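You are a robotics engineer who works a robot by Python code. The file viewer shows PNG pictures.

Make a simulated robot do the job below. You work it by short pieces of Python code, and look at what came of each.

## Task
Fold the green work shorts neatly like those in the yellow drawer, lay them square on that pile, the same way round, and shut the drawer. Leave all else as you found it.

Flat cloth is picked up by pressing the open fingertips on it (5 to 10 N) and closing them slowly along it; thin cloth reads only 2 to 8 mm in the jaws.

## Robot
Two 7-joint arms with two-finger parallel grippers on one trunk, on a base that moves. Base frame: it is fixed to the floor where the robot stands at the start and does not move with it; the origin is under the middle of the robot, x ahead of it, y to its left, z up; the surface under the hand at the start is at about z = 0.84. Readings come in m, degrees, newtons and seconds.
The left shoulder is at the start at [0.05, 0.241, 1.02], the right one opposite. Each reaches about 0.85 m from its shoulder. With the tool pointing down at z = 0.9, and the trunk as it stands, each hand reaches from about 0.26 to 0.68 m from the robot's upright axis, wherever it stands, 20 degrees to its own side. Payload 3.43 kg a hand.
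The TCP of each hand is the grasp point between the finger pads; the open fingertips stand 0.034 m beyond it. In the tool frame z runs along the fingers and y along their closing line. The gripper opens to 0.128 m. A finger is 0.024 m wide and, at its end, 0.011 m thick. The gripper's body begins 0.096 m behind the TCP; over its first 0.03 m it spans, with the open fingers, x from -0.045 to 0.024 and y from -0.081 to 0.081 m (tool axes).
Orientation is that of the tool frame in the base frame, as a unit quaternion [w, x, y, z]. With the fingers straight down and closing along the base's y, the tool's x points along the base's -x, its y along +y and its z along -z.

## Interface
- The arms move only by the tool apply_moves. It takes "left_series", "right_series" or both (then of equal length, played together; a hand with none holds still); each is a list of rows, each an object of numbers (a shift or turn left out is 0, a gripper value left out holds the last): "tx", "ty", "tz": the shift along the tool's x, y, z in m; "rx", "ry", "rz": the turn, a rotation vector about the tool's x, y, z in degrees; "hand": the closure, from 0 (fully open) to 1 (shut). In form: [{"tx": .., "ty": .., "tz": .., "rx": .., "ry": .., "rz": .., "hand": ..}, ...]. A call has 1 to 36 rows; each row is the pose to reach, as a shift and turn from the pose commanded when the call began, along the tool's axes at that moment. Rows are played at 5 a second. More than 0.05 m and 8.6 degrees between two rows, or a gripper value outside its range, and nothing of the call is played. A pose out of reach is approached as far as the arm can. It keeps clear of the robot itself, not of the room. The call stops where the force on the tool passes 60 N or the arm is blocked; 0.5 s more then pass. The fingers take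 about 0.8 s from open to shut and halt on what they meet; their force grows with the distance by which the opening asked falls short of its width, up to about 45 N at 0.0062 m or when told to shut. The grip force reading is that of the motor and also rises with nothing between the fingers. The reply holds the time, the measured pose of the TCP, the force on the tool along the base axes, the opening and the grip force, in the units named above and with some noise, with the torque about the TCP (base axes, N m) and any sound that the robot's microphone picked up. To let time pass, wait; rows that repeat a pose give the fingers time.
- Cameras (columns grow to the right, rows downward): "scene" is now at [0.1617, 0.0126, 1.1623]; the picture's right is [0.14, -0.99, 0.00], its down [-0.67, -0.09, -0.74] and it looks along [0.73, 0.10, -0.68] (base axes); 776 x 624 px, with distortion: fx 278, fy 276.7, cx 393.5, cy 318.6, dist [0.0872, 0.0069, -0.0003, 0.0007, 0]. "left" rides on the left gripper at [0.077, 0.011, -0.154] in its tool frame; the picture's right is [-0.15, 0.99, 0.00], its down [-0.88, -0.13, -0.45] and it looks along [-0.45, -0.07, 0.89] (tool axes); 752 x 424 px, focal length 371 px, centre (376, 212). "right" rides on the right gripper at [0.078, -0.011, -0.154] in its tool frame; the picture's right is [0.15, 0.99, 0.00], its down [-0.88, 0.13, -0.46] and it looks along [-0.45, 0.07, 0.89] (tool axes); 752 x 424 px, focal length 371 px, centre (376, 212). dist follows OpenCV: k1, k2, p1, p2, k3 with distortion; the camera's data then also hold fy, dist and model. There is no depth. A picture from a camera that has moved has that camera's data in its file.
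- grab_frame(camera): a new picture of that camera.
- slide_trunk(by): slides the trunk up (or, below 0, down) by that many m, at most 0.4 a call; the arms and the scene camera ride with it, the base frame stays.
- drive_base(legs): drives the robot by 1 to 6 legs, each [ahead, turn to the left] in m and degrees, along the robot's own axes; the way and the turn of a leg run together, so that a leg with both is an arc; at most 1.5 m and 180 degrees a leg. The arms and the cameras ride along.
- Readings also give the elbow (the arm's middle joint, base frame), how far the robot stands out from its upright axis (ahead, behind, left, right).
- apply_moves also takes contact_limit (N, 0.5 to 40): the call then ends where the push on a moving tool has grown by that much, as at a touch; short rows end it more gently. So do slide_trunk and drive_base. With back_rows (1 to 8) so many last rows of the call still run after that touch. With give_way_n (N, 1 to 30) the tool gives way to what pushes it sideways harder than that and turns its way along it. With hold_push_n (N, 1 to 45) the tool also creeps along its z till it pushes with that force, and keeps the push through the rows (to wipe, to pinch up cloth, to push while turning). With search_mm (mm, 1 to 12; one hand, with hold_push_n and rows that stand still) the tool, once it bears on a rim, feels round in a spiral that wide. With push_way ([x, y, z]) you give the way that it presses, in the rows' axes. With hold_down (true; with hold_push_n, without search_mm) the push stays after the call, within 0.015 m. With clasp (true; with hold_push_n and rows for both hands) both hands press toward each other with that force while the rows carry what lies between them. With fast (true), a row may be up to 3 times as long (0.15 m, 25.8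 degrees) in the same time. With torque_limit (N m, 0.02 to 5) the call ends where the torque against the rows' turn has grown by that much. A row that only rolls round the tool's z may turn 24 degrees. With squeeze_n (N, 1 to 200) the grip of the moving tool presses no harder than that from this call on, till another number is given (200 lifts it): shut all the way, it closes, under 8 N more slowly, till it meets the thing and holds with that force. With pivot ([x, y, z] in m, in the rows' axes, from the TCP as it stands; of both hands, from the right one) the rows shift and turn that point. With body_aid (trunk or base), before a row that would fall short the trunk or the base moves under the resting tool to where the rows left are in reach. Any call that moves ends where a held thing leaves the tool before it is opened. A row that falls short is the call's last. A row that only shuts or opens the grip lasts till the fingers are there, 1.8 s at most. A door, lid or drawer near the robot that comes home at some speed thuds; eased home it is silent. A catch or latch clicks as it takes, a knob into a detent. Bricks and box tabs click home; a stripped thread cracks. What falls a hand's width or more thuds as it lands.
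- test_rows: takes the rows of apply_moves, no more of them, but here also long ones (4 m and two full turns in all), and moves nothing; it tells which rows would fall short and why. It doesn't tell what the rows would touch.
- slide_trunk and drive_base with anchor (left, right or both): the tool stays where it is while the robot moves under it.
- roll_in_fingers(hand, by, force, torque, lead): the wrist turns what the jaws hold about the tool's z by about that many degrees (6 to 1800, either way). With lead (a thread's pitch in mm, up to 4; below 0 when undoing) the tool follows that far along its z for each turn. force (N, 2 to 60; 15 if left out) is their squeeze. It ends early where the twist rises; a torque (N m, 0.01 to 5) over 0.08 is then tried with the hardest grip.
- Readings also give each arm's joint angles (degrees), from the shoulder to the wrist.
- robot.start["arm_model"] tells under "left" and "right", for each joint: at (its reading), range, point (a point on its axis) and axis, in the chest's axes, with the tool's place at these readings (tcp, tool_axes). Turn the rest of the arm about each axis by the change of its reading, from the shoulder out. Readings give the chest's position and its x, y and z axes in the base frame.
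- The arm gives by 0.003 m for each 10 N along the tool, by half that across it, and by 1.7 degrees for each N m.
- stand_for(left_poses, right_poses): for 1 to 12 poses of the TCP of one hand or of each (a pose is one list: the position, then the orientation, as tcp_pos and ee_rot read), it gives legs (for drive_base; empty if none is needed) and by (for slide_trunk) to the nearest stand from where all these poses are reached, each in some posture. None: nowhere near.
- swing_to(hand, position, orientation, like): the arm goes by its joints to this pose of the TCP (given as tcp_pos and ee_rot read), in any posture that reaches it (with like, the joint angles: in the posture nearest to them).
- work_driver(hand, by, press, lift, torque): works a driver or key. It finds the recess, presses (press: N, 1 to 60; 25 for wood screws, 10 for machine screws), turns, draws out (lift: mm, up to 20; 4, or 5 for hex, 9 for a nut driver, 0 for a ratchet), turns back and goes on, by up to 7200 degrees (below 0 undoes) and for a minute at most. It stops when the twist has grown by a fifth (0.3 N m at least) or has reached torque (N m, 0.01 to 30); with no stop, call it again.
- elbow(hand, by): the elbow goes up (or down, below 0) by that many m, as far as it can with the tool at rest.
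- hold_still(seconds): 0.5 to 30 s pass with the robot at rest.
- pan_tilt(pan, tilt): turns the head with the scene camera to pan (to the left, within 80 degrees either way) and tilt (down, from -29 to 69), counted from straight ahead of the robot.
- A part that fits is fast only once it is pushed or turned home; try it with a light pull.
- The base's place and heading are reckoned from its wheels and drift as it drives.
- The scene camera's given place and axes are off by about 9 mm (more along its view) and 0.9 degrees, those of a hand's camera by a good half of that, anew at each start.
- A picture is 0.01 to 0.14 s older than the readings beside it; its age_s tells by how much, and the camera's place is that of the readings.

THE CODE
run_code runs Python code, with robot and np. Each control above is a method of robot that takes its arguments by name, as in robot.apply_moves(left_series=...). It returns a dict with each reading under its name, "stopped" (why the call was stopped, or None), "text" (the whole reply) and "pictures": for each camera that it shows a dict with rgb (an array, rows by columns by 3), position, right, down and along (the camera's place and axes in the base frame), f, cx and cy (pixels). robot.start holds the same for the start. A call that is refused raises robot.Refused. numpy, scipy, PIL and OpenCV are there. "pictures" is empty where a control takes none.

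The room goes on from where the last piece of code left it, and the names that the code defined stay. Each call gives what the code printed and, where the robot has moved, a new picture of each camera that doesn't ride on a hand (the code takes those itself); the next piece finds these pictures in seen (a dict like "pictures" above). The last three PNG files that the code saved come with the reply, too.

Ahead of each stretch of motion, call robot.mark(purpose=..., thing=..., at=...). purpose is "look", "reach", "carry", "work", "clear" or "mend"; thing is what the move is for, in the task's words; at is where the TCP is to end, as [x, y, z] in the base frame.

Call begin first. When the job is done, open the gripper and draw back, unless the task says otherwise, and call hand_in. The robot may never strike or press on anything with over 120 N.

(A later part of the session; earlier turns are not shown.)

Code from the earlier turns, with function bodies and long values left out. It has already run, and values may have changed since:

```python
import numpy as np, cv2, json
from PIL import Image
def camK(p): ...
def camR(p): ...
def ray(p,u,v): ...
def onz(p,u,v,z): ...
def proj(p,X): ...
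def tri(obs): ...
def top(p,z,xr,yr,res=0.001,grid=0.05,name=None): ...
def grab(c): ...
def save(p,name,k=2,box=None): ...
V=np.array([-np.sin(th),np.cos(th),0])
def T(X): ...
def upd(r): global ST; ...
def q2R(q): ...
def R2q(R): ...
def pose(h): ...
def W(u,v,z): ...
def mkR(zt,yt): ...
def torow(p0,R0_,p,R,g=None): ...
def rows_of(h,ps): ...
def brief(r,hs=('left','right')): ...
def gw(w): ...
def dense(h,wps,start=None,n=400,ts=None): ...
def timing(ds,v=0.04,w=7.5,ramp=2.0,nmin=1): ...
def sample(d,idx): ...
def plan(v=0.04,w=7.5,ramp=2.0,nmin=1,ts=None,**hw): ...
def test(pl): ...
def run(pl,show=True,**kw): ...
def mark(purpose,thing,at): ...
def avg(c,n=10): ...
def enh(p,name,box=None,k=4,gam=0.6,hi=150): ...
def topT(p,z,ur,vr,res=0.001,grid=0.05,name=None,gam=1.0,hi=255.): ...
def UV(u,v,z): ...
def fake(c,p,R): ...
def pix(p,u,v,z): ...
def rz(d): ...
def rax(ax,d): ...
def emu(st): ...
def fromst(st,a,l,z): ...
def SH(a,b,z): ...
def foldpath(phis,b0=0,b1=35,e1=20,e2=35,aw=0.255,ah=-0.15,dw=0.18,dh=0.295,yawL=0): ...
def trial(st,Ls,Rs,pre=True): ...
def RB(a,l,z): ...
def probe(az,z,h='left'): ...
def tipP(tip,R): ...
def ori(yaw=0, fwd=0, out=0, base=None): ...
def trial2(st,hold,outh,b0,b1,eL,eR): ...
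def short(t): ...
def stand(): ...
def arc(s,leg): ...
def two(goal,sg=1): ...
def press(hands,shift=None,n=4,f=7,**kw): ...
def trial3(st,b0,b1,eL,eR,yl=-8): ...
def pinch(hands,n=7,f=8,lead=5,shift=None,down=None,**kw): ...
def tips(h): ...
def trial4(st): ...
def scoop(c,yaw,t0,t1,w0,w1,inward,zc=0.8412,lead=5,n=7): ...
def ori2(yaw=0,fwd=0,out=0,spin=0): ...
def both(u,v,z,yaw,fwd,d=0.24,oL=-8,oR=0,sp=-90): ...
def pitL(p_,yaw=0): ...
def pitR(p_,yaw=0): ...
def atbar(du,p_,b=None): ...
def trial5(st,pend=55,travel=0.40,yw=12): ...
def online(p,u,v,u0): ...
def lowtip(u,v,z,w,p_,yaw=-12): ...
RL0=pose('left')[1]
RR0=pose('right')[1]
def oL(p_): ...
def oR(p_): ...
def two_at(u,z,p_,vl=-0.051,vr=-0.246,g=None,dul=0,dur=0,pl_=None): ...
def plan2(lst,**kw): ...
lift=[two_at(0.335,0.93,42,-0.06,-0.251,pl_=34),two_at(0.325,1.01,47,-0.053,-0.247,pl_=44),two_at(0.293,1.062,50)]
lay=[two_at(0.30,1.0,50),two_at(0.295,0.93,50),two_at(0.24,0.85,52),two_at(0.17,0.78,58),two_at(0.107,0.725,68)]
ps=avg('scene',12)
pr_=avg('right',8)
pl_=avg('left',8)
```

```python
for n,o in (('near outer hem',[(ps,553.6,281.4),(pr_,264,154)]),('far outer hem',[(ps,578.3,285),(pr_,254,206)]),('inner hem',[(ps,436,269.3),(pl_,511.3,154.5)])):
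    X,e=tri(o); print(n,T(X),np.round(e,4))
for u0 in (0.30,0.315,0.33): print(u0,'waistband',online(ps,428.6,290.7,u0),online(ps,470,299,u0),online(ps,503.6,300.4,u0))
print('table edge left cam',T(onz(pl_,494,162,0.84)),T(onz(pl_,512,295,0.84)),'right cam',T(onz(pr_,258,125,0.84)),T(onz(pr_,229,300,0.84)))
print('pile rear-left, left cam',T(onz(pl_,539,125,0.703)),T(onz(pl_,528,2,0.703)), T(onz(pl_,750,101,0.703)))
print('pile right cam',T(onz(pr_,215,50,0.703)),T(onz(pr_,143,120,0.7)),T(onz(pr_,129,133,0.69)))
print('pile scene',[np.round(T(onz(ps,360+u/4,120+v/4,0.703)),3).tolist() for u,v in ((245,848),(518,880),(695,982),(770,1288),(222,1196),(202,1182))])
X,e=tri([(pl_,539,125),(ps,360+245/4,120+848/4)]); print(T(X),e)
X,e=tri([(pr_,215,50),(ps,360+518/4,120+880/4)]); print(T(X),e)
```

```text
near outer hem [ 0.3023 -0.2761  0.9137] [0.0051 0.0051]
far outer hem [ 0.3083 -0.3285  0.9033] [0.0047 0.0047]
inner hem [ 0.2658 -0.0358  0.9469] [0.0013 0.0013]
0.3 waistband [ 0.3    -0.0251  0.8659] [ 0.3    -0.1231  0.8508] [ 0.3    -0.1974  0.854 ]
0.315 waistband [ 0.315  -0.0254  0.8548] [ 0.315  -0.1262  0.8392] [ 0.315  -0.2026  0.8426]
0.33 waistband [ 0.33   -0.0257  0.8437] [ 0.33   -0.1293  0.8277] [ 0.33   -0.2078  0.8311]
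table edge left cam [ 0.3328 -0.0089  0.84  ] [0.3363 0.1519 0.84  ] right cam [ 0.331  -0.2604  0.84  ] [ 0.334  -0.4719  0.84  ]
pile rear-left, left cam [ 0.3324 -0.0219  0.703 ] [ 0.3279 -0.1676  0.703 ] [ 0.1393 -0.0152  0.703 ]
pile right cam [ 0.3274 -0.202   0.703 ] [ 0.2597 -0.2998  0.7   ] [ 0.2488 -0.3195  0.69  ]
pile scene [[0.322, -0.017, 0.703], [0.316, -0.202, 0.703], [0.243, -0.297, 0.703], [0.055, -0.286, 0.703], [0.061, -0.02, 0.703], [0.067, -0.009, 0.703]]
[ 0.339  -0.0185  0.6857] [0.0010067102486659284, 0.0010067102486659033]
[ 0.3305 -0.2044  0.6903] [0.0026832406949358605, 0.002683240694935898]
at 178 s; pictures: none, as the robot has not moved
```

```python
def simstrip(paths,params,L=0.215,N=14,Tend=None,dt=5e-4,tau=0.09,snap=()):
    # paths: list of arrays rows (u,z,pitch) incl. start row; params list (c,mu,damp)
    B_=[(i,j) for i in range(len(paths)) for j in range(len(params))]
    nr=max(len(p) for p in paths); P=np.array([np.vstack([p,np.repeat(p[-1:],nr-len(p),0)]) for p in paths])
    pi_=np.array([b[0] for b in B_]); pr=np.array([params[b[1]] for b in B_])
    c,mu,dm=pr[:,0:1],pr[:,1:2],pr[:,2:3]; l=L/N; g=9.81; m=l
    kb=g*c**3/l; ks=120/l
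    h=P[pi_,0].copy()
    x=np.zeros((len(B_),N+2),complex)
    th=np.radians(h[:,2:3])+(np.pi/2-np.radians(h[:,2:3]))*(1-np.exp(-(np.arange(N)+0.5)*l/0.035))
    x[:,1]=h[:,0]+1j*h[:,1]; x[:,2:]=x[:,1:2]+np.cumsum(l*np.exp(-1j*th),1); x[:,0]=x[:,1]-l*np.exp(-1j*np.radians(h[:,2]))
    v=np.zeros_like(x); T0=0.8; Tend=Tend or nr*0.2+0.6; out=[]; th_=0.006; a_old=None
    for k in range(int((T0+Tend)/dt)):
        t=k*dt-T0; s=np.clip(t/0.2,0,nr-1-1e-9); i=int(s); aim=P[pi_,i]*(1-(s-i))+P[pi_,i+1]*(s-i)
        h+=(aim-h)*dt/tau
        x[:,1]=h[:,0]+1j*h[:,1]; x[:,0]=x[:,1]-l*np.exp(-1j*np.radians(h[:,2]))
        d=np.diff(x,axis=1); ln=abs(d); e=d/ln
        dv=np.diff(v,axis=1); f=(ks*(ln-l)+2.0*(dv*e.conj()).real)*e
        F=np.zeros_like(x); F[:,:-1]+=f; F[:,1:]-=f
        a=np.angle(e[:,1:]*e[:,:-1].conj()); M=kb*(a+(0 if a_old is None else 0.0015*(a-a_old)/dt)); a_old=a
        n=1j*e/ln
        F[:,2:]-=M*n[:,1:]; F[:,1:-1]+=M*(n[:,1:]+n[:,:-1]); F[:,:-2]-=M*n[:,:-1]
        F-=1j*m*g; F-=m*v*(dm if t>0 else 10)
        fl=0.70-0.02*np.clip((x.real-0.325)/0.012,0,1)+th_
        pen=np.maximum(fl-x.imag,0); Nf=np.maximum(m*(2e5*pen-300*v.imag*(pen>0)),0)
        F+=1j*Nf
        need=-(v.real*m/dt*0.7+F.real); F+=np.clip(need,-mu*Nf,mu*Nf)
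        # table slab as a capsule, back wall
        q=x-(np.maximum(x.real,0.333+0.0125)+0.8275j); dq=abs(q); pen=np.maximum(0.0125+0.008-dq,0); F+=m*1e5*pen*q/dq
        F-=m*1e5*np.maximum(x.real-0.415,0)*(x.imag<0.8)
        v+=F/m*dt; x[:,2:]+=v[:,2:]*dt; v[:,:2]=0
        if t>=0 and k%int(round(0.1/dt))==0: out.append(x.copy())
    return np.array(out).reshape(len(out),len(paths),len(params),N+2)
params=[(c,mu,d) for c in (0.035,0.055) for mu in (0.35,0.8) for d in (1.0,3.0)]
tail=[(0.20,0.81,56),(0.175,0.785,59),(0.15,0.76,62),(0.135,0.74,65),(0.125,0.728,67)]
S=(0.293,1.062,50)
slow=[S,(0.293,1.04,50),(0.295,1.01,50),(0.303,0.98,52),(0.31,0.95,54),(0.312,0.93,56),(0.312,0.92,56),(0.30,0.912,56),(0.285,0.902,56),(0.27,0.888,56),(0.25,0.868,56),(0.225,0.84,56)]+tail
brisk=[S,(0.293,1.04,50),(0.295,1.01,50),(0.303,0.98,52),(0.31,0.95,54),(0.312,0.93,56),(0.28,0.895,56),(0.24,0.855,56)]+tail
sw1=[S,(0.29,1.045,50),(0.28,1.02,50),(0.265,0.995,50),(0.275,0.965,50),(0.305,0.935,50),(0.28,0.895,52),(0.24,0.855,54)]+tail
sw2=[S,(0.285,1.045,50),(0.27,1.02,50),(0.255,0.995,50),(0.25,0.97,50),(0.275,0.95,50),(0.305,0.93,50),(0.28,0.89,52),(0.24,0.85,54)]+tail
sw3=[S,(0.29,1.04,50),(0.28,1.005,50),(0.26,0.97,50),(0.28,0.95,50),(0.305,0.93,50),(0.28,0.89,52),(0.24,0.85,54)]+tail
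paths=[np.array(p,float) for p in (slow,brisk,sw1,sw2,sw3)]
import time; t_=time.time(); o=simstrip(paths,params); print(time.time()-t_)
print(params)
for i,n in enumerate(('slow','brisk','sw1','sw2','sw3')):
    k=int((len(paths[i])-6)*2+1)
    print(n,'end at z=.81 row',np.round(o[k,i,:,-1].real,3),'final',np.round(o[-1,i,:,-1].real,3))
def drawsim(o,js,name):
    im=np.full((len(js)*330,o.shape[1]*300,3),255,np.uint8)
    for a,j in enumerate(js):
        for i in range(o.shape[1]):
            px=lambda z:(int(i*300+(z.real-0.08)*800),int(a*330+(1.08-z.imag)*800))
            cv2.line(im,px(0.08+0.70j),px(0.325+0.70j),(0,120,0),2); cv2.rectangle(im,px(0.333+0.84j),px(0.43+0.815j),(150,100,0),-1)
            for k in range(0,len(o),1):
                cv2.polylines(im,[np.array([px(z) for z in o[k,i,j]])],False,(int(255*k/len(o)),0,int(255-255*k/len(o))),1)
    Image.fromarray(im).save(name)
drawsim(o,(0,3,4,7),'sim.png')
```

```text
1.320183277130127
[(0.035, 0.35, 1.0), (0.035, 0.35, 3.0), (0.035, 0.8, 1.0), (0.035, 0.8, 3.0), (0.055, 0.35, 1.0), (0.055, 0.35, 3.0), (0.055, 0.8, 1.0), (0.055, 0.8, 3.0)]
slow end at z=.81 row [0.32  0.32  0.318 0.319 0.321 0.326 0.321 0.326] final [0.334 0.334 0.318 0.319 0.334 0.334 0.336 0.336]
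brisk end at z=.81 row [0.342 0.324 0.34  0.323 0.332 0.332 0.328 0.33 ] final [0.334 0.334 0.336 0.33  0.334 0.334 0.33  0.331]
sw1 end at z=.81 row [0.319 0.302 0.317 0.301 0.347 0.346 0.347 0.343] final [0.334 0.331 0.326 0.325 0.334 0.334 0.336 0.336]
sw2 end at z=.81 row [0.323 0.307 0.322 0.306 0.353 0.352 0.352 0.347] final [0.334 0.331 0.328 0.325 0.334 0.334 0.336 0.336]
sw3 end at z=.81 row [0.316 0.3   0.314 0.3   0.354 0.355 0.354 0.322] final [0.332 0.331 0.325 0.326 0.334 0.334 0.336 0.336]
at 178 s; pictures: sim.png
```

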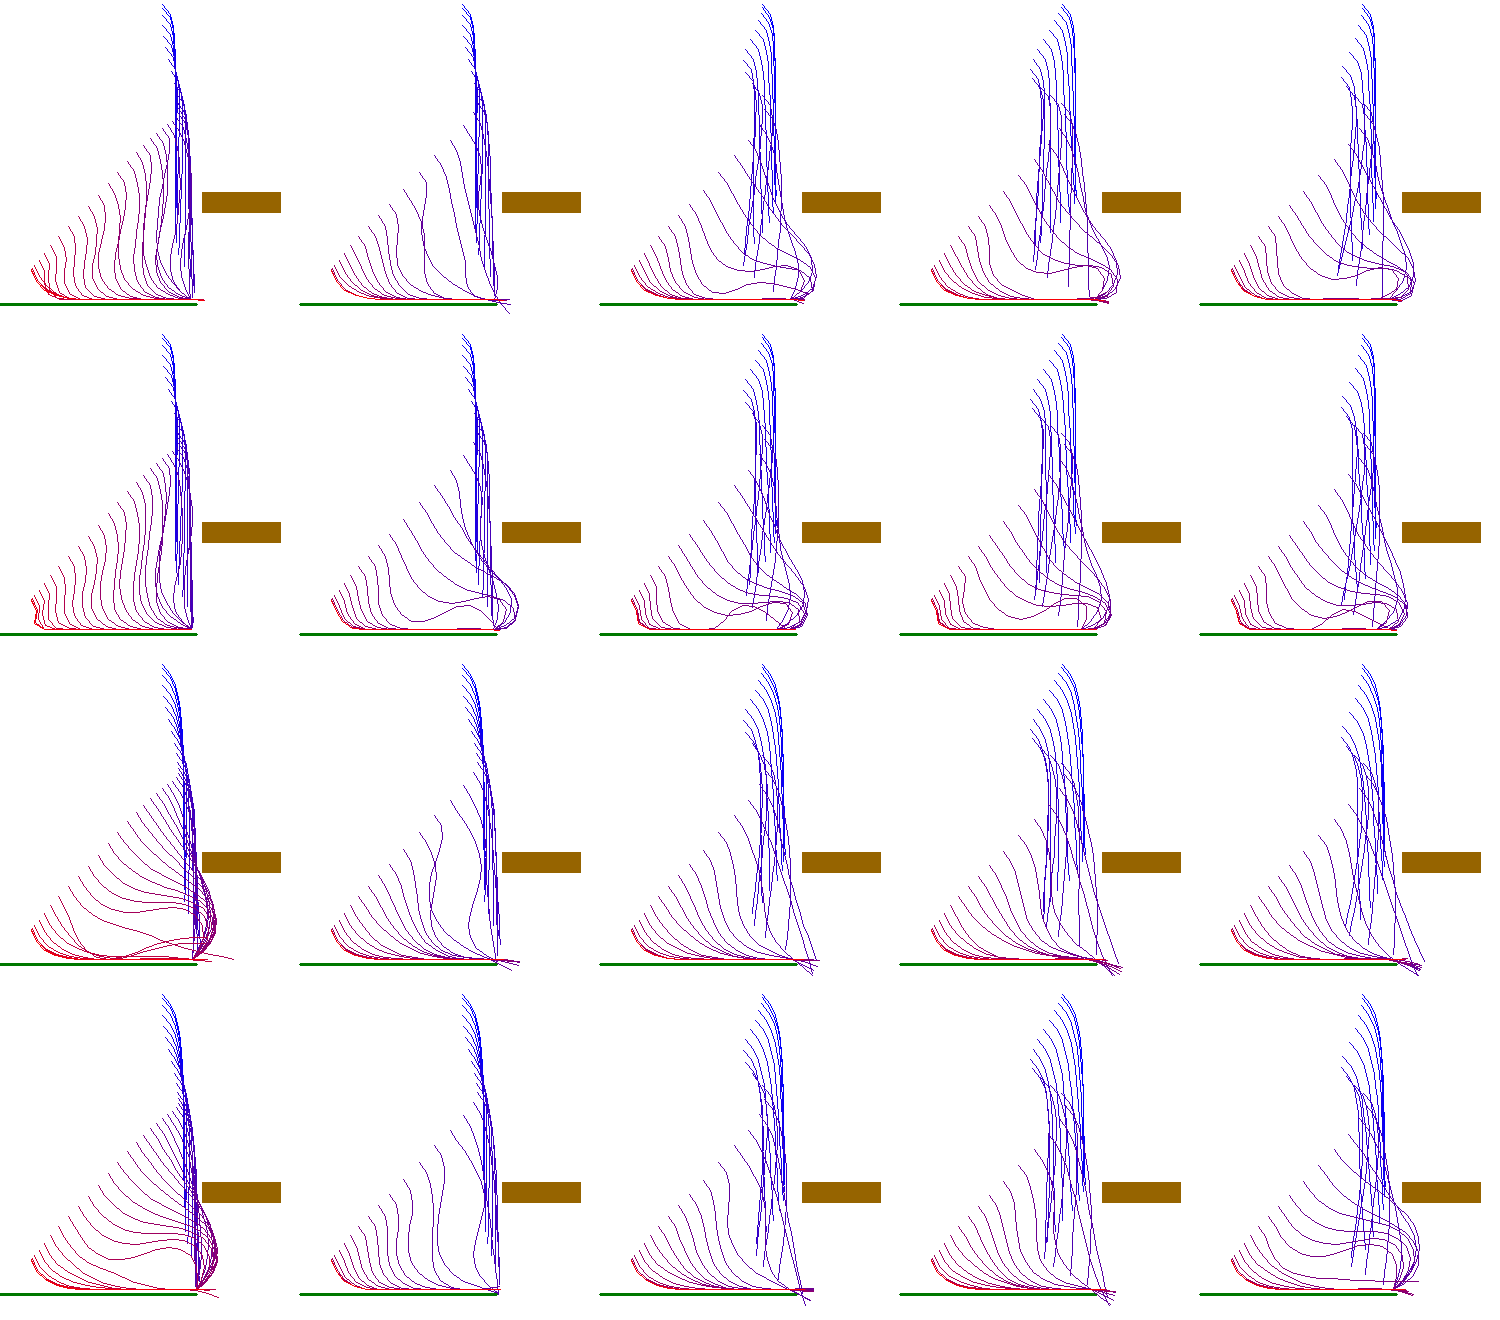

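```python
VL,VR=-0.045,-0.239
low=[two_at(0.284,1.02,51,-0.049,-0.242),two_at(0.284,0.975,53,-0.046,-0.240),two_at(0.307,0.936,56,VL,VR)]
pl=plan2(low,v=0.016,ramp=2.5); print(test(pl)[:200])
mark('carry','green work shorts',low[-1][0][0])
r=run(pl); print(tips('left'),tips('right'))
time.sleep(2.0)
pl_=avg('left',4); save(pl_,'l.png',1.5)
pr_=avg('right',4); save(pr_,'r.png',1.5)
ps=avg('scene',8); enh(ps,'s.png',(390,200,630,460),5,0.7,200)
```

```text
every row is in reach
rows 11
t 180.8 stopped None base [-0.3837, -0.1045, 11.4] chest z 1.1212
  left T [ 0.2889 -0.0388  0.964 ] F [0.4, -4.2, -0.8] w 0.0075 gf 38.6 q [106.9, 4.2, -115.2, 59.5, -85.0, 49.6, -39.4] el [-0.0481  0.2195  1.203 ]
  right T [ 0.2889 -0.2449  0.9651] F [-2.0, 4.7, 1.1] w 0.0105 gf 44.9 q [88.1, 37.3, -79.3, 73.7, -105.9, 66.3, -63.3] el [-0.0918 -0.4395  1.116 ]
left joints allow a turn about the tool's z of: [130.0, -210.0]  |right joints allow a turn about the tool's z of: [240.0, -110.0]
[ 0.3074 -0.0454  0.9363] [ 0.3073 -0.2394  0.937 ]
at 182 s; pictures: scene, l.png, r.png, s.png
```

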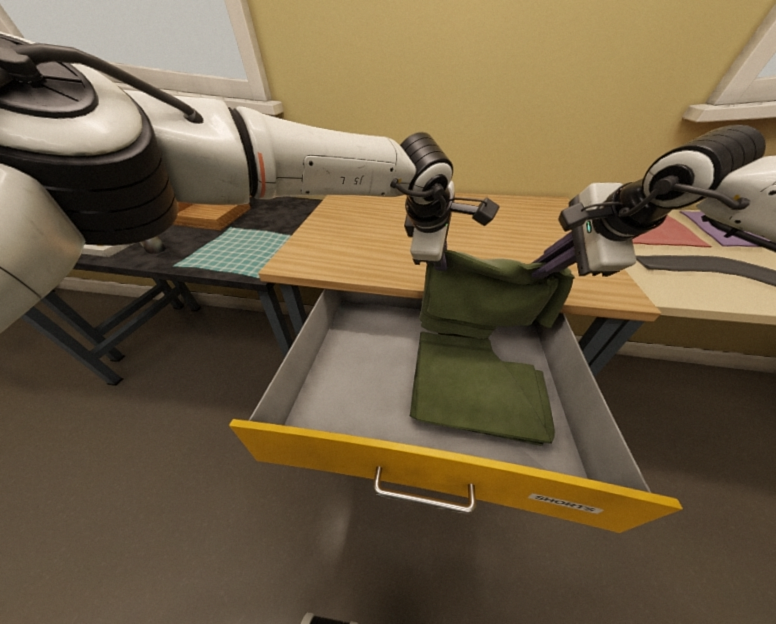

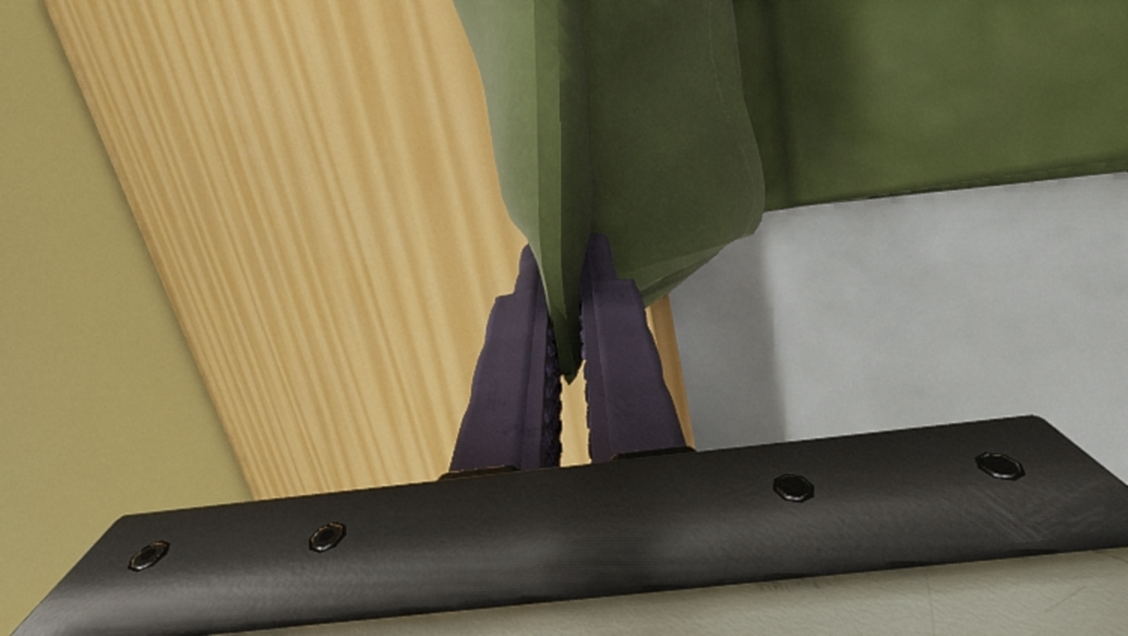

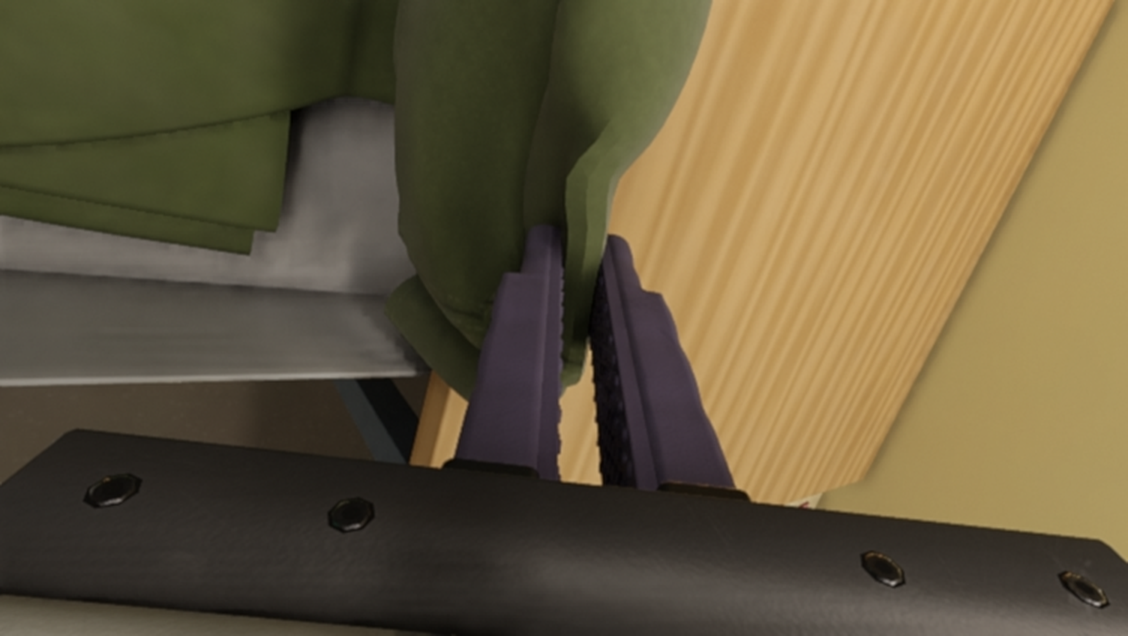

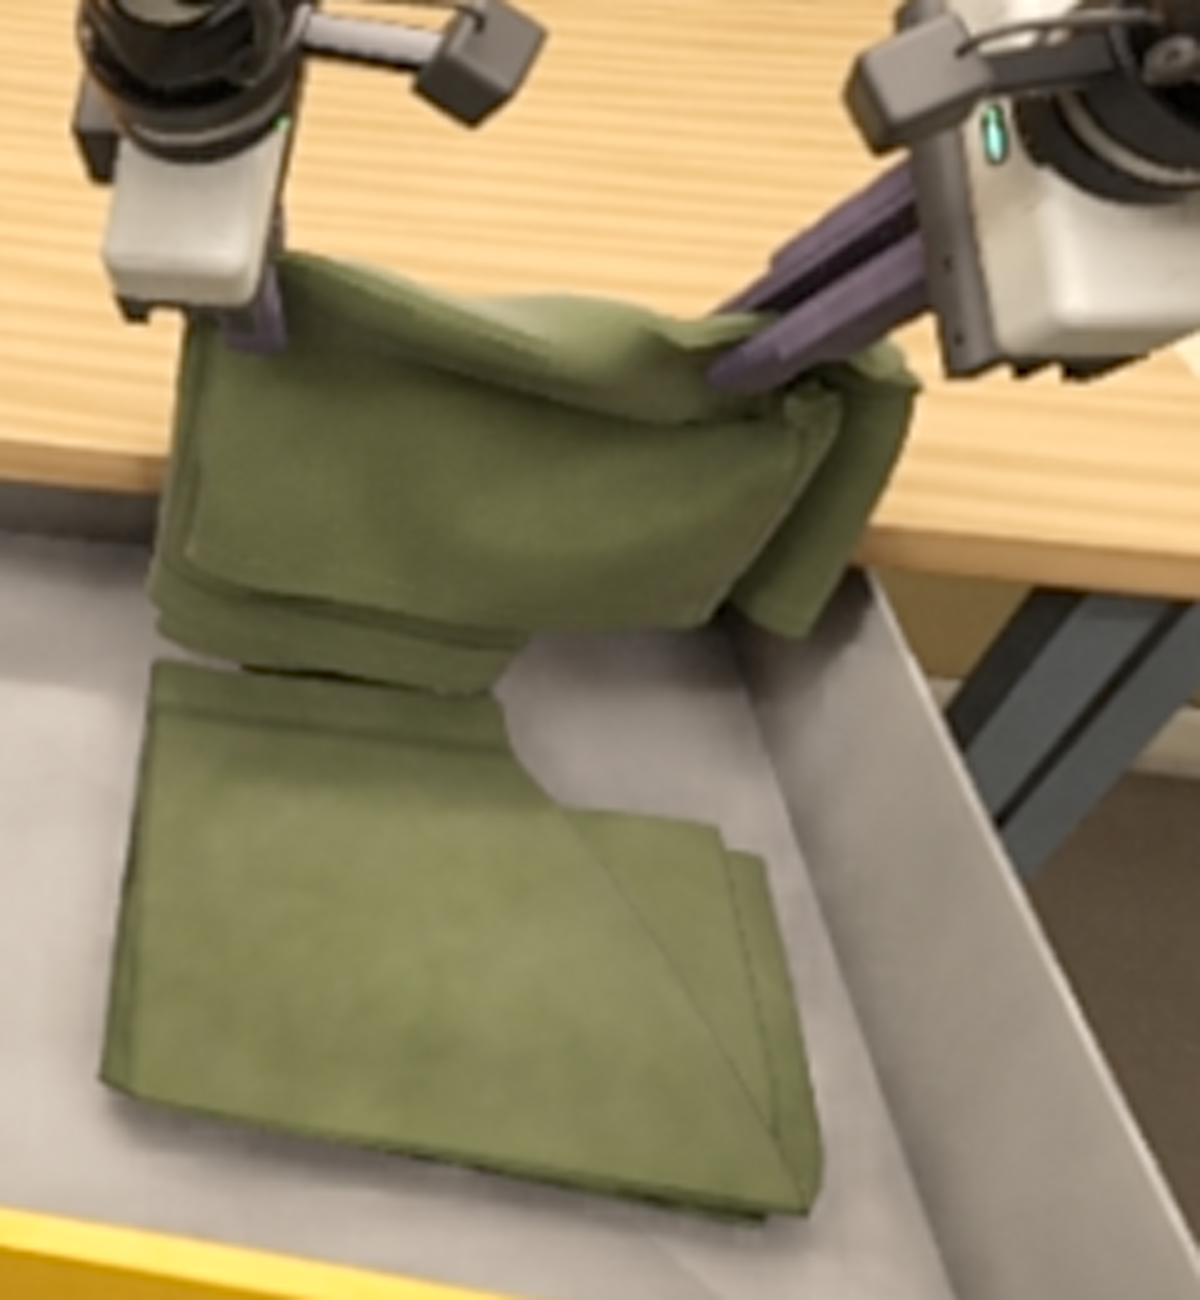

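```python
for u0 in (0.295,0.31,0.325): print(u0,online(ps,421.6,325.6,u0),online(ps,455,335.5,u0),online(ps,487,338.4,u0))
S=(0.307,0.936,56)
tailf=[(0.17,0.785,59),(0.148,0.76,62),(0.13,0.742,65),(0.118,0.73,68)]
A_=[S,(0.305,0.922,56),(0.29,0.908,56),(0.268,0.895,56),(0.245,0.875,56),(0.22,0.85,56),(0.195,0.818,57)]+tailf
B2=[S,(0.30,0.918,56),(0.27,0.895,56),(0.235,0.865,56),(0.20,0.825,57)]+tailf
C_=[S,(0.295,0.915,56),(0.26,0.89,56),(0.225,0.858,56),(0.195,0.82,57)]+tailf
D_=[S,(0.307,0.915,56),(0.272,0.895,56),(0.235,0.87,56),(0.20,0.83,57)]+tailf
E_=[S,(0.285,0.91,56),(0.25,0.88,56),(0.22,0.845,56),(0.195,0.815,57)]+tailf
paths=[np.array(p,float) for p in (A_,B2,C_,D_,E_)]
params=[(c,mu,2.0) for c in (0.035,0.045,0.06) for mu in (0.3,0.6,1.0)]
for L in (0.205,0.215,0.225):
    o=simstrip(paths,params,L=L)
    print('L',L)
    for i,n in enumerate('ABCDE'):
        k=int((len(paths[i])-4)*2+1)
        bad=(o[:,i].real.max(-1)-o[:,i,:,-1].real)[4:k+1].max(0)
        print(' ',n,'end',np.round(o[k,i,:,-1].real,3),'belly',np.round(bad*1000).astype(int))
    if L==0.215: drawsim(o,(0,2,6,8),'sim.png')
```

```text
0.295 [ 0.295  -0.0165  0.7543] [ 0.295  -0.1064  0.7292] [ 0.295  -0.1877  0.7298]
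0.31 [ 0.31   -0.0166  0.7399] [ 0.31   -0.109   0.7141] [ 0.31   -0.1926  0.7147]
0.325 [ 0.325  -0.0167  0.7255] [ 0.325  -0.1116  0.699 ] [ 0.325  -0.1975  0.6996]
L 0.205
  A end [0.31  0.309 0.309 0.32  0.314 0.314 0.346 0.322 0.32 ] belly [0 0 0 0 0 0 0 0 0]
  B end [0.309 0.307 0.308 0.327 0.313 0.313 0.346 0.326 0.323] belly [0 0 0 0 0 0 0 0 0]
  C end [0.308 0.307 0.308 0.325 0.312 0.312 0.344 0.324 0.321] belly [0 0 0 0 0 0 0 0 0]
  D end [0.326 0.322 0.315 0.324 0.314 0.313 0.341 0.329 0.329] belly [19 19 19  0  0  0  0  0  0]
  E end [0.311 0.31  0.31  0.326 0.313 0.314 0.345 0.327 0.32 ] belly [0 0 0 0 0 0 0 0 0]
L 0.215
  A end [0.318 0.31  0.311 0.333 0.315 0.315 0.351 0.339 0.325] belly [ 0  0  0  0  0  0  7  7 20]
  B end [0.317 0.312 0.313 0.33  0.317 0.317 0.355 0.35  0.35 ] belly [ 0  0  0  0  0  0 10 13 14]
  C end [0.313 0.31  0.311 0.33  0.317 0.317 0.356 0.326 0.323] belly [0 0 0 0 0 0 0 0 0]
  D end [0.304 0.301 0.304 0.325 0.309 0.31  0.354 0.349 0.326] belly [12 12 12  9  9  9 12 12 17]
  E end [0.313 0.311 0.311 0.335 0.317 0.317 0.356 0.331 0.327] belly [0 0 0 0 0 0 0 0 0]
L 0.225
  A end [0.249 0.326 0.317 0.338 0.316 0.316 0.353 0.325 0.324] belly [61 34 34  0  0  0 29 29 29]
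  B end [0.302 0.315 0.312 0.334 0.317 0.315 0.365 0.329 0.324] belly [39 35 35  7  7  7 23 28 29]
  C end [0.309 0.327 0.317 0.353 0.32  0.317 0.358 0.356 0.325] belly [35 33 33 32 32 32 16 22 27]
  D end [0.316 0.307 0.307 0.338 0.315 0.316 0.365 0.326 0.323] belly [0 0 0 0 0 0 4 4 4]
  E end [0.333 0.331 0.33  0.357 0.342 0.331 0.366 0.353 0.344] belly [36 30 31 33 31 32  0 30 30]
at 182 s; pictures: sim.png
```

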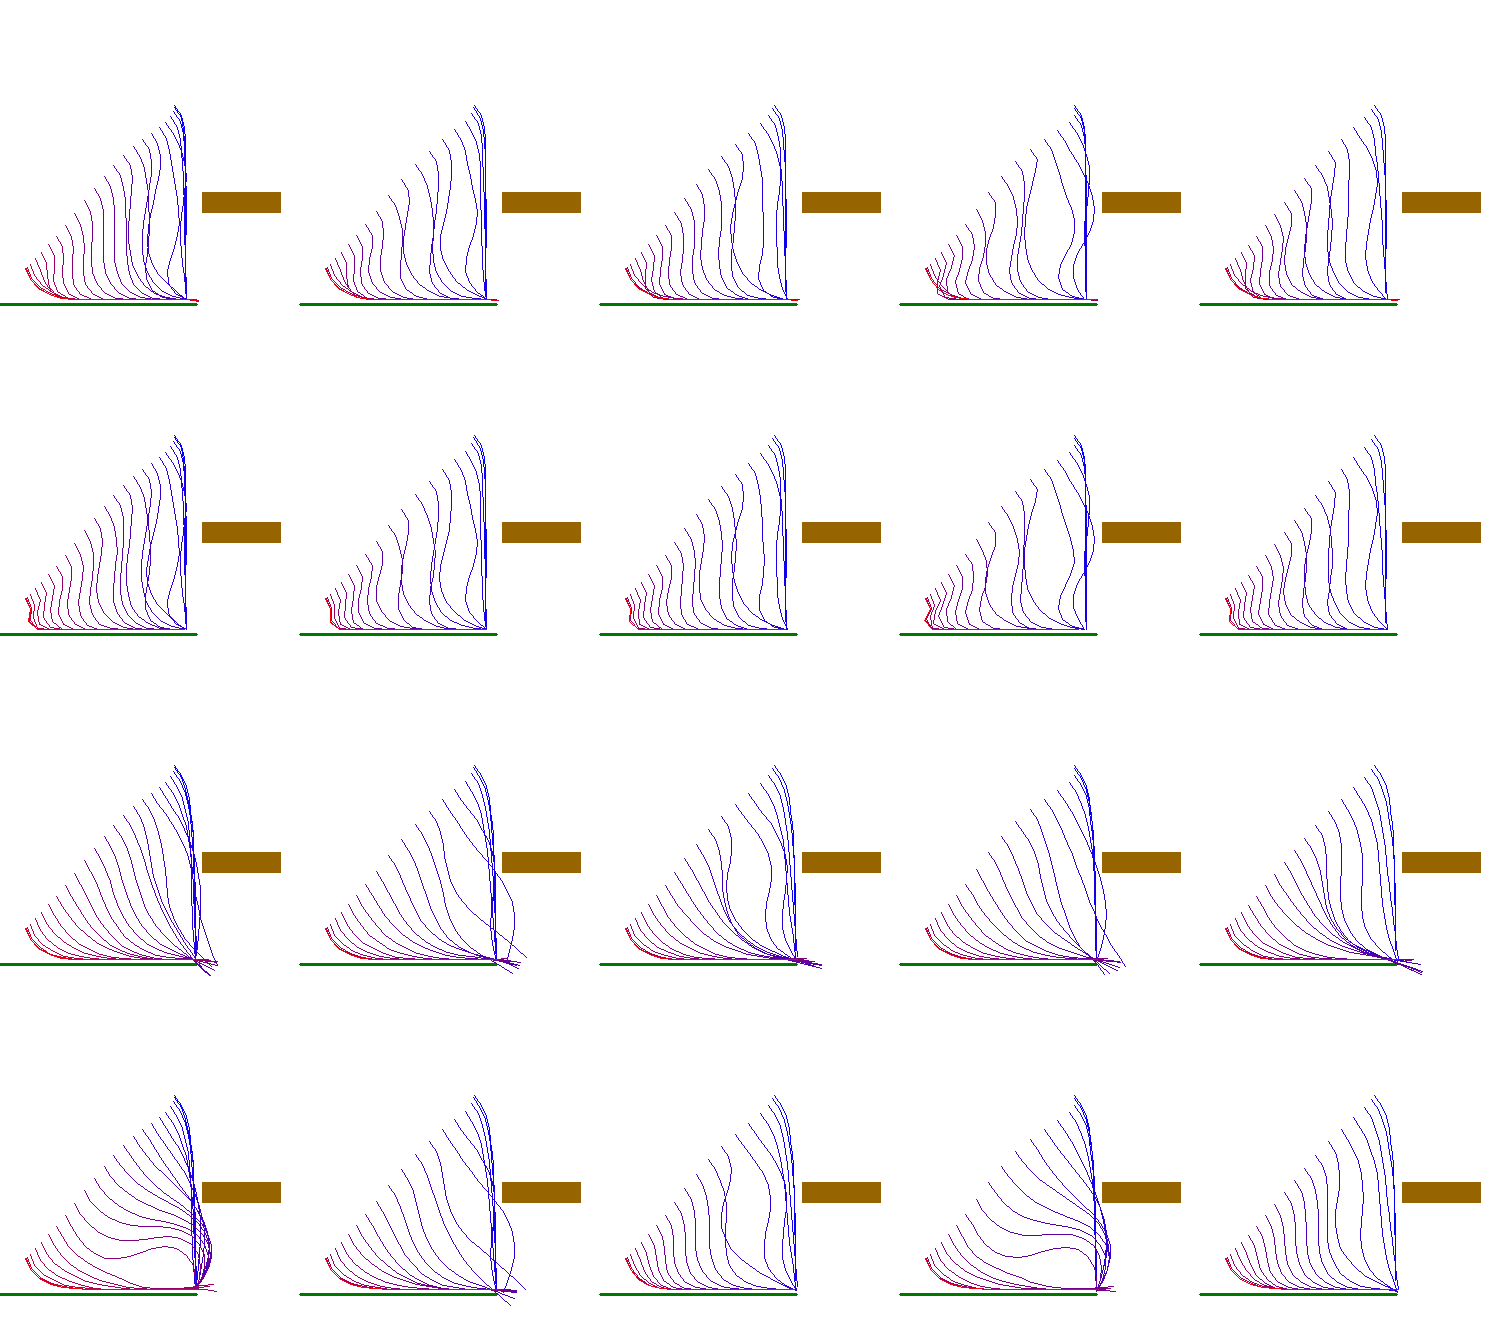

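```python
def sim2(paths,params,Lw=0.222,Nw=20,dt=2.5e-4,tau=0.09,sep=0.011,fr=6.0):
    # params (c,mu,Lleg)
    B_=[(i,j) for i in range(len(paths)) for j in range(len(params))]
    nr=max(len(p) for p in paths); P=np.array([np.vstack([p,np.repeat(p[-1:],nr-len(p),0)]) for p in paths])
    pi_=np.array([b[0] for b in B_]); pr=np.array([params[b[1]] for b in B_])
    c,mu=pr[:,0:1],pr[:,1:2]; g=9.81; h=P[pi_,0].copy(); nb=len(B_)
    St=[]
    for N,L,sg,cf in ((Nw,np.full((nb,1),Lw),1,1.1),(12,pr[:,2:3],-1,0.9)):
        l=L/N; th=np.radians(h[:,2:3])+(np.pi/2-np.radians(h[:,2:3]))*(1-np.exp(-(np.arange(N)+0.5)*l/0.03))
        x=np.zeros((nb,N+2),complex); e0=np.exp(-1j*np.radians(h[:,2])); x[:,1]=h[:,0]+1j*h[:,1]+sg*1j*e0*sep/2
        x[:,2:]=x[:,1:2]+np.cumsum(l*np.exp(-1j*th),1); x[:,0]=x[:,1]-l[:,0]*e0
        St.append(dict(x=x,v=np.zeros_like(x),l=l,sg=sg,kb=g*(c*cf)**3/l,a=None,z=0))
    T0=0.6; out=[]; ar=np.arange(nb)[:,None]
    for k in range(int((T0+nr*0.2+0.5)/dt)):
        t=k*dt-T0; s=np.clip(t/0.2,0,nr-1-1e-9); i=int(s); aim=P[pi_,i]*(1-(s-i))+P[pi_,i+1]*(s-i)
        h+=(aim-h)*dt/tau; e0=np.exp(-1j*np.radians(h[:,2]))
        for q in St:
            x,v,l=q['x'],q['v'],q['l']; m=l
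            x[:,1]=h[:,0]+1j*h[:,1]+q['sg']*1j*e0*sep/2; x[:,0]=x[:,1]-l[:,0]*e0
            d=np.diff(x,axis=1); ln=abs(d); e=d/ln
            f=(150/l*(ln-l)+2.0*(np.diff(v,axis=1)*e.conj()).real)*e
            F=np.zeros_like(x); F[:,:-1]+=f; F[:,1:]-=f
            a=np.angle(e[:,1:]*e[:,:-1].conj()); da=0 if q['a'] is None else a-q['a']; q['a']=a
            q['z']=np.clip(q['z']+da,-fr*l,fr*l)
            M=q['kb']*(a+q['z']+0.0006*da/dt); n=1j*e/ln
            F[:,2:]-=M*n[:,1:]; F[:,1:-1]+=M*(n[:,1:]+n[:,:-1]); F[:,:-2]-=M*n[:,:-1]
            F-=1j*m*g; F-=m*v*(2 if t>0 else 10); q['F']=F
        w_,g_=St
        if k%8==0:
            mid=(w_['x'][:,1:-1]+w_['x'][:,2:])/2; jj=abs(g_['x'][:,2:,None]-mid[:,None,:]).argmin(2)+1
        a0=w_['x'][ar,jj]; a1=w_['x'][ar,jj+1]; e=(a1-a0)/abs(a1-a0); rel=(g_['x'][:,2:]-a0)*e.conj(); s_=np.clip(rel.real/abs(a1-a0),0,1)
        pen=np.maximum(sep+rel.imag,0)*(rel.real<0.02); rv=(g_['v'][:,2:]-(w_['v'][ar,jj]*(1-s_)+w_['v'][ar,jj+1]*s_))*e.conj(); m=g_['l']
        Nf=np.maximum(m*(5e4*pen+150*rv.imag*(pen>0)),0); ft=np.clip(-rv.real*m/dt*0.2,-mu*Nf,mu*Nf); f=(ft-1j*Nf)*e
        g_['F'][:,2:]+=f; np.add.at(w_['F'],(ar,jj),-f*(1-s_)); np.add.at(w_['F'],(ar,jj+1),-f*s_)
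        for q in St:
            x,v,m,F=q['x'],q['v'],q['l'],q['F']
            fl=0.704-0.02*np.clip((x.real-0.325)/0.012,0,1)
            pen=np.maximum(fl-x.imag,0); Nf=np.maximum(m*(2e5*pen-300*v.imag*(pen>0)),0); F+=1j*Nf
            F+=np.clip(-(v.real*m/dt*0.7+F.real),-mu*Nf,mu*Nf)
            qq=x-(np.maximum(x.real,0.3455)+0.8275j); dq=abs(qq); F+=m*1e5*np.maximum(0.0205-dq,0)*qq/dq
            v+=F/m*dt; x[:,2:]+=v[:,2:]*dt; v[:,:2]=0
        if t>=0 and k%int(round(0.1/dt))==0: out.append(np.hstack([w_['x'],g_['x']]))
    return np.array(out).reshape(len(out),len(paths),len(params),-1)
def draw2(o,js,name,Nw=20,st=2):
    im=np.full((len(js)*250,o.shape[1]*300,3),255,np.uint8)
    for a,j in enumerate(js):
        for i in range(o.shape[1]):
            px=lambda z:(int(i*300+(z.real-0.08)*850),int(a*250+(0.96-z.imag)*850))
            cv2.line(im,px(0.08+0.70j),px(0.325+0.70j),(0,120,0),2); cv2.rectangle(im,px(0.333+0.84j),px(0.42+0.815j),(150,100,0),-1)
            for k in list(range(0,len(o),st))+[len(o)-1]:
                last=k==len(o)-1
                cv2.polylines(im,[np.array([px(z) for z in o[k,i,j,:Nw+2]])],False,(0,0,255) if last else (170,170,255),1+last)
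                cv2.polylines(im,[np.array([px(z) for z in o[k,i,j,Nw+2:]])],False,(255,0,0) if last else (255,170,170),1+last)
    Image.fromarray(im).save(name)
S=(0.307,0.936,56)
P1=[S,(0.28,0.92,56),(0.245,0.895,56),(0.215,0.86,56),(0.19,0.82,57),(0.165,0.785,59),(0.14,0.755,62),(0.12,0.735,66),(0.11,0.727,70)]
P2=[S,(0.28,0.92,56),(0.25,0.897,54),(0.24,0.87,50),(0.238,0.845,46),(0.225,0.82,44),(0.20,0.795,44),(0.17,0.77,48),(0.14,0.75,55),(0.12,0.735,63),(0.11,0.727,70)]
P3=[S,(0.28,0.92,54),(0.245,0.895,47),(0.225,0.865,39),(0.22,0.84,31),(0.215,0.815,27),(0.20,0.79,30),(0.18,0.77,38),(0.155,0.755,46),(0.135,0.743,54),(0.12,0.733,62),(0.11,0.727,70)]
P4=[S,(0.28,0.92,54),(0.245,0.895,47),(0.215,0.865,39),(0.195,0.835,33),(0.18,0.805,33),(0.17,0.78,38),(0.155,0.76,45),(0.135,0.745,54),(0.12,0.733,62),(0.11,0.727,70)]
P5=[S,(0.28,0.92,54),(0.25,0.897,47),(0.24,0.87,39),(0.245,0.84,31),(0.245,0.81,24),(0.23,0.785,24),(0.20,0.77,31),(0.175,0.76,39),(0.155,0.75,47),(0.135,0.742,55),(0.12,0.733,63),(0.11,0.727,70)]
paths=[np.array(p,float) for p in (P1,P2,P3,P4,P5)]
params=[(c,mu,Ll) for c in (0.032,0.048) for mu in (0.4,0.9) for Ll in (0.12,0.155)]
t_=time.time(); o=sim2(paths,params); print(time.time()-t_); print(params)
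Ls=np.array([p[2] for p in params])
for i in range(len(paths)):
    print(i+1,'waist end',np.round(o[-1,i,:,21].real,3),'leg slack mm',np.round((Ls-(o[-1,i,:,-1].real-0.11))*1000).astype(int))
draw2(o,(1,2,3,5,6,7),'sim.png')
```

```text
5.281262397766113
[(0.032, 0.4, 0.12), (0.032, 0.4, 0.155), (0.032, 0.9, 0.12), (0.032, 0.9, 0.155), (0.048, 0.4, 0.12), (0.048, 0.4, 0.155), (0.048, 0.9, 0.12), (0.048, 0.9, 0.155)]
1 waist end [0.333 0.332 0.33  0.33  0.332 0.332 0.33  0.324] leg slack mm [42 62 40 59 14 11 43 48]
2 waist end [0.333 0.332 0.331 0.332 0.333 0.332 0.333 0.333] leg slack mm [35 25 33 24 11 14 33 28]
3 waist end [0.333 0.332 0.333 0.333 0.333 0.332 0.333 0.333] leg slack mm [30 43 30 46 11 11 10 33]
4 waist end [0.333 0.332 0.333 0.333 0.332 0.332 0.333 0.332] leg slack mm [37 49 36 49 11 11 25 11]
5 waist end [0.331 0.332 0.333 0.333 0.333 0.332 0.334 0.332] leg slack mm [205  23  30  23  11  12 170  27]
at 182 s; pictures: sim.png
```

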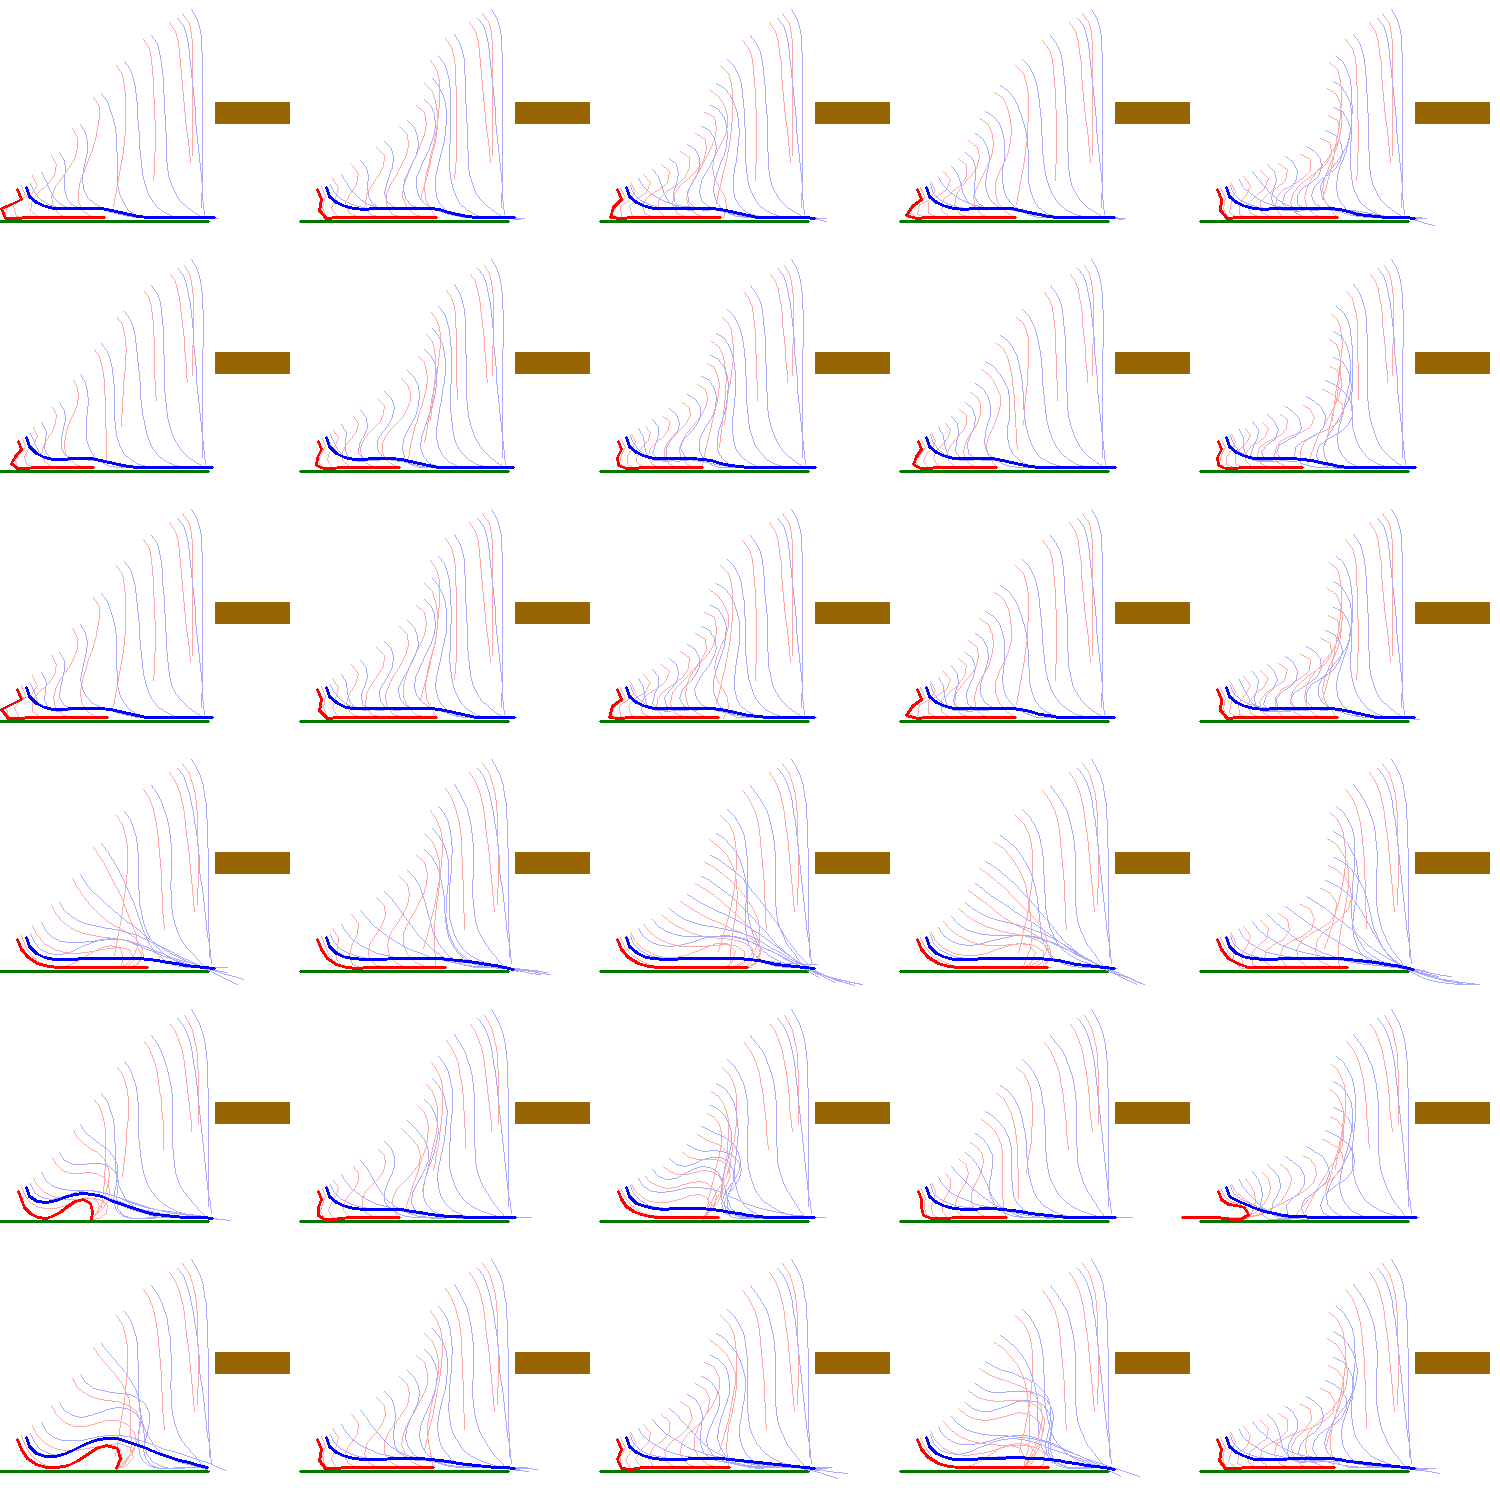

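```python
def rows2(lst):
    a=[two_at(u,z,p_,VL,VR,g=1.0) for u,z,p_ in lst]
    return {'left':[x[0] for x in a],'right':[x[1] for x in a]}
pl=rows2([(0.28,0.92,56),(0.25,0.897,54),(0.24,0.872,50)])
print(test(pl)[:200])
mark('carry','green work shorts',pl['left'][-1][0])
r=run(pl); print(tips('left'),tips('right'))
time.sleep(1.0)
pl_=avg('left',4); save(pl_,'l.png',1.5)
pr_=avg('right',4); save(pr_,'r.png',1.5)
ps=avg('scene',8); enh(ps,'s.png',(390,220,630,460),5,0.7,200)
```

```text
every row is in reach
rows 3
t 183.5 stopped None base [-0.3836, -0.1045, 11.4] chest z 1.1211
  left T [ 0.2193 -0.0385  0.8994] F [1.6, -4.3, 0.6] w 0.0075 gf 38.6 q [110.9, 7.8, -126.7, 86.8, -111.5, 40.7, -1.8] el [-0.0538  0.2411  1.22  ]
  right T [ 0.2191 -0.2447  0.8977] F [-1.4, 6.7, 3.6] w 0.0105 gf 44.1 q [79.9, 50.7, -84.3, 99.8, -122.2, 56.8, -44.2] el [-0.1411 -0.4946  1.086 ]
left joints allow a turn about the tool's z of: [180.0, -220.0]  |right joints allow a turn about the tool's z of: [260.0, -140.0]
[ 0.2404 -0.0451  0.8736] [ 0.2403 -0.2392  0.8717]
at 185 s; pictures: scene, l.png, r.png, s.png
```

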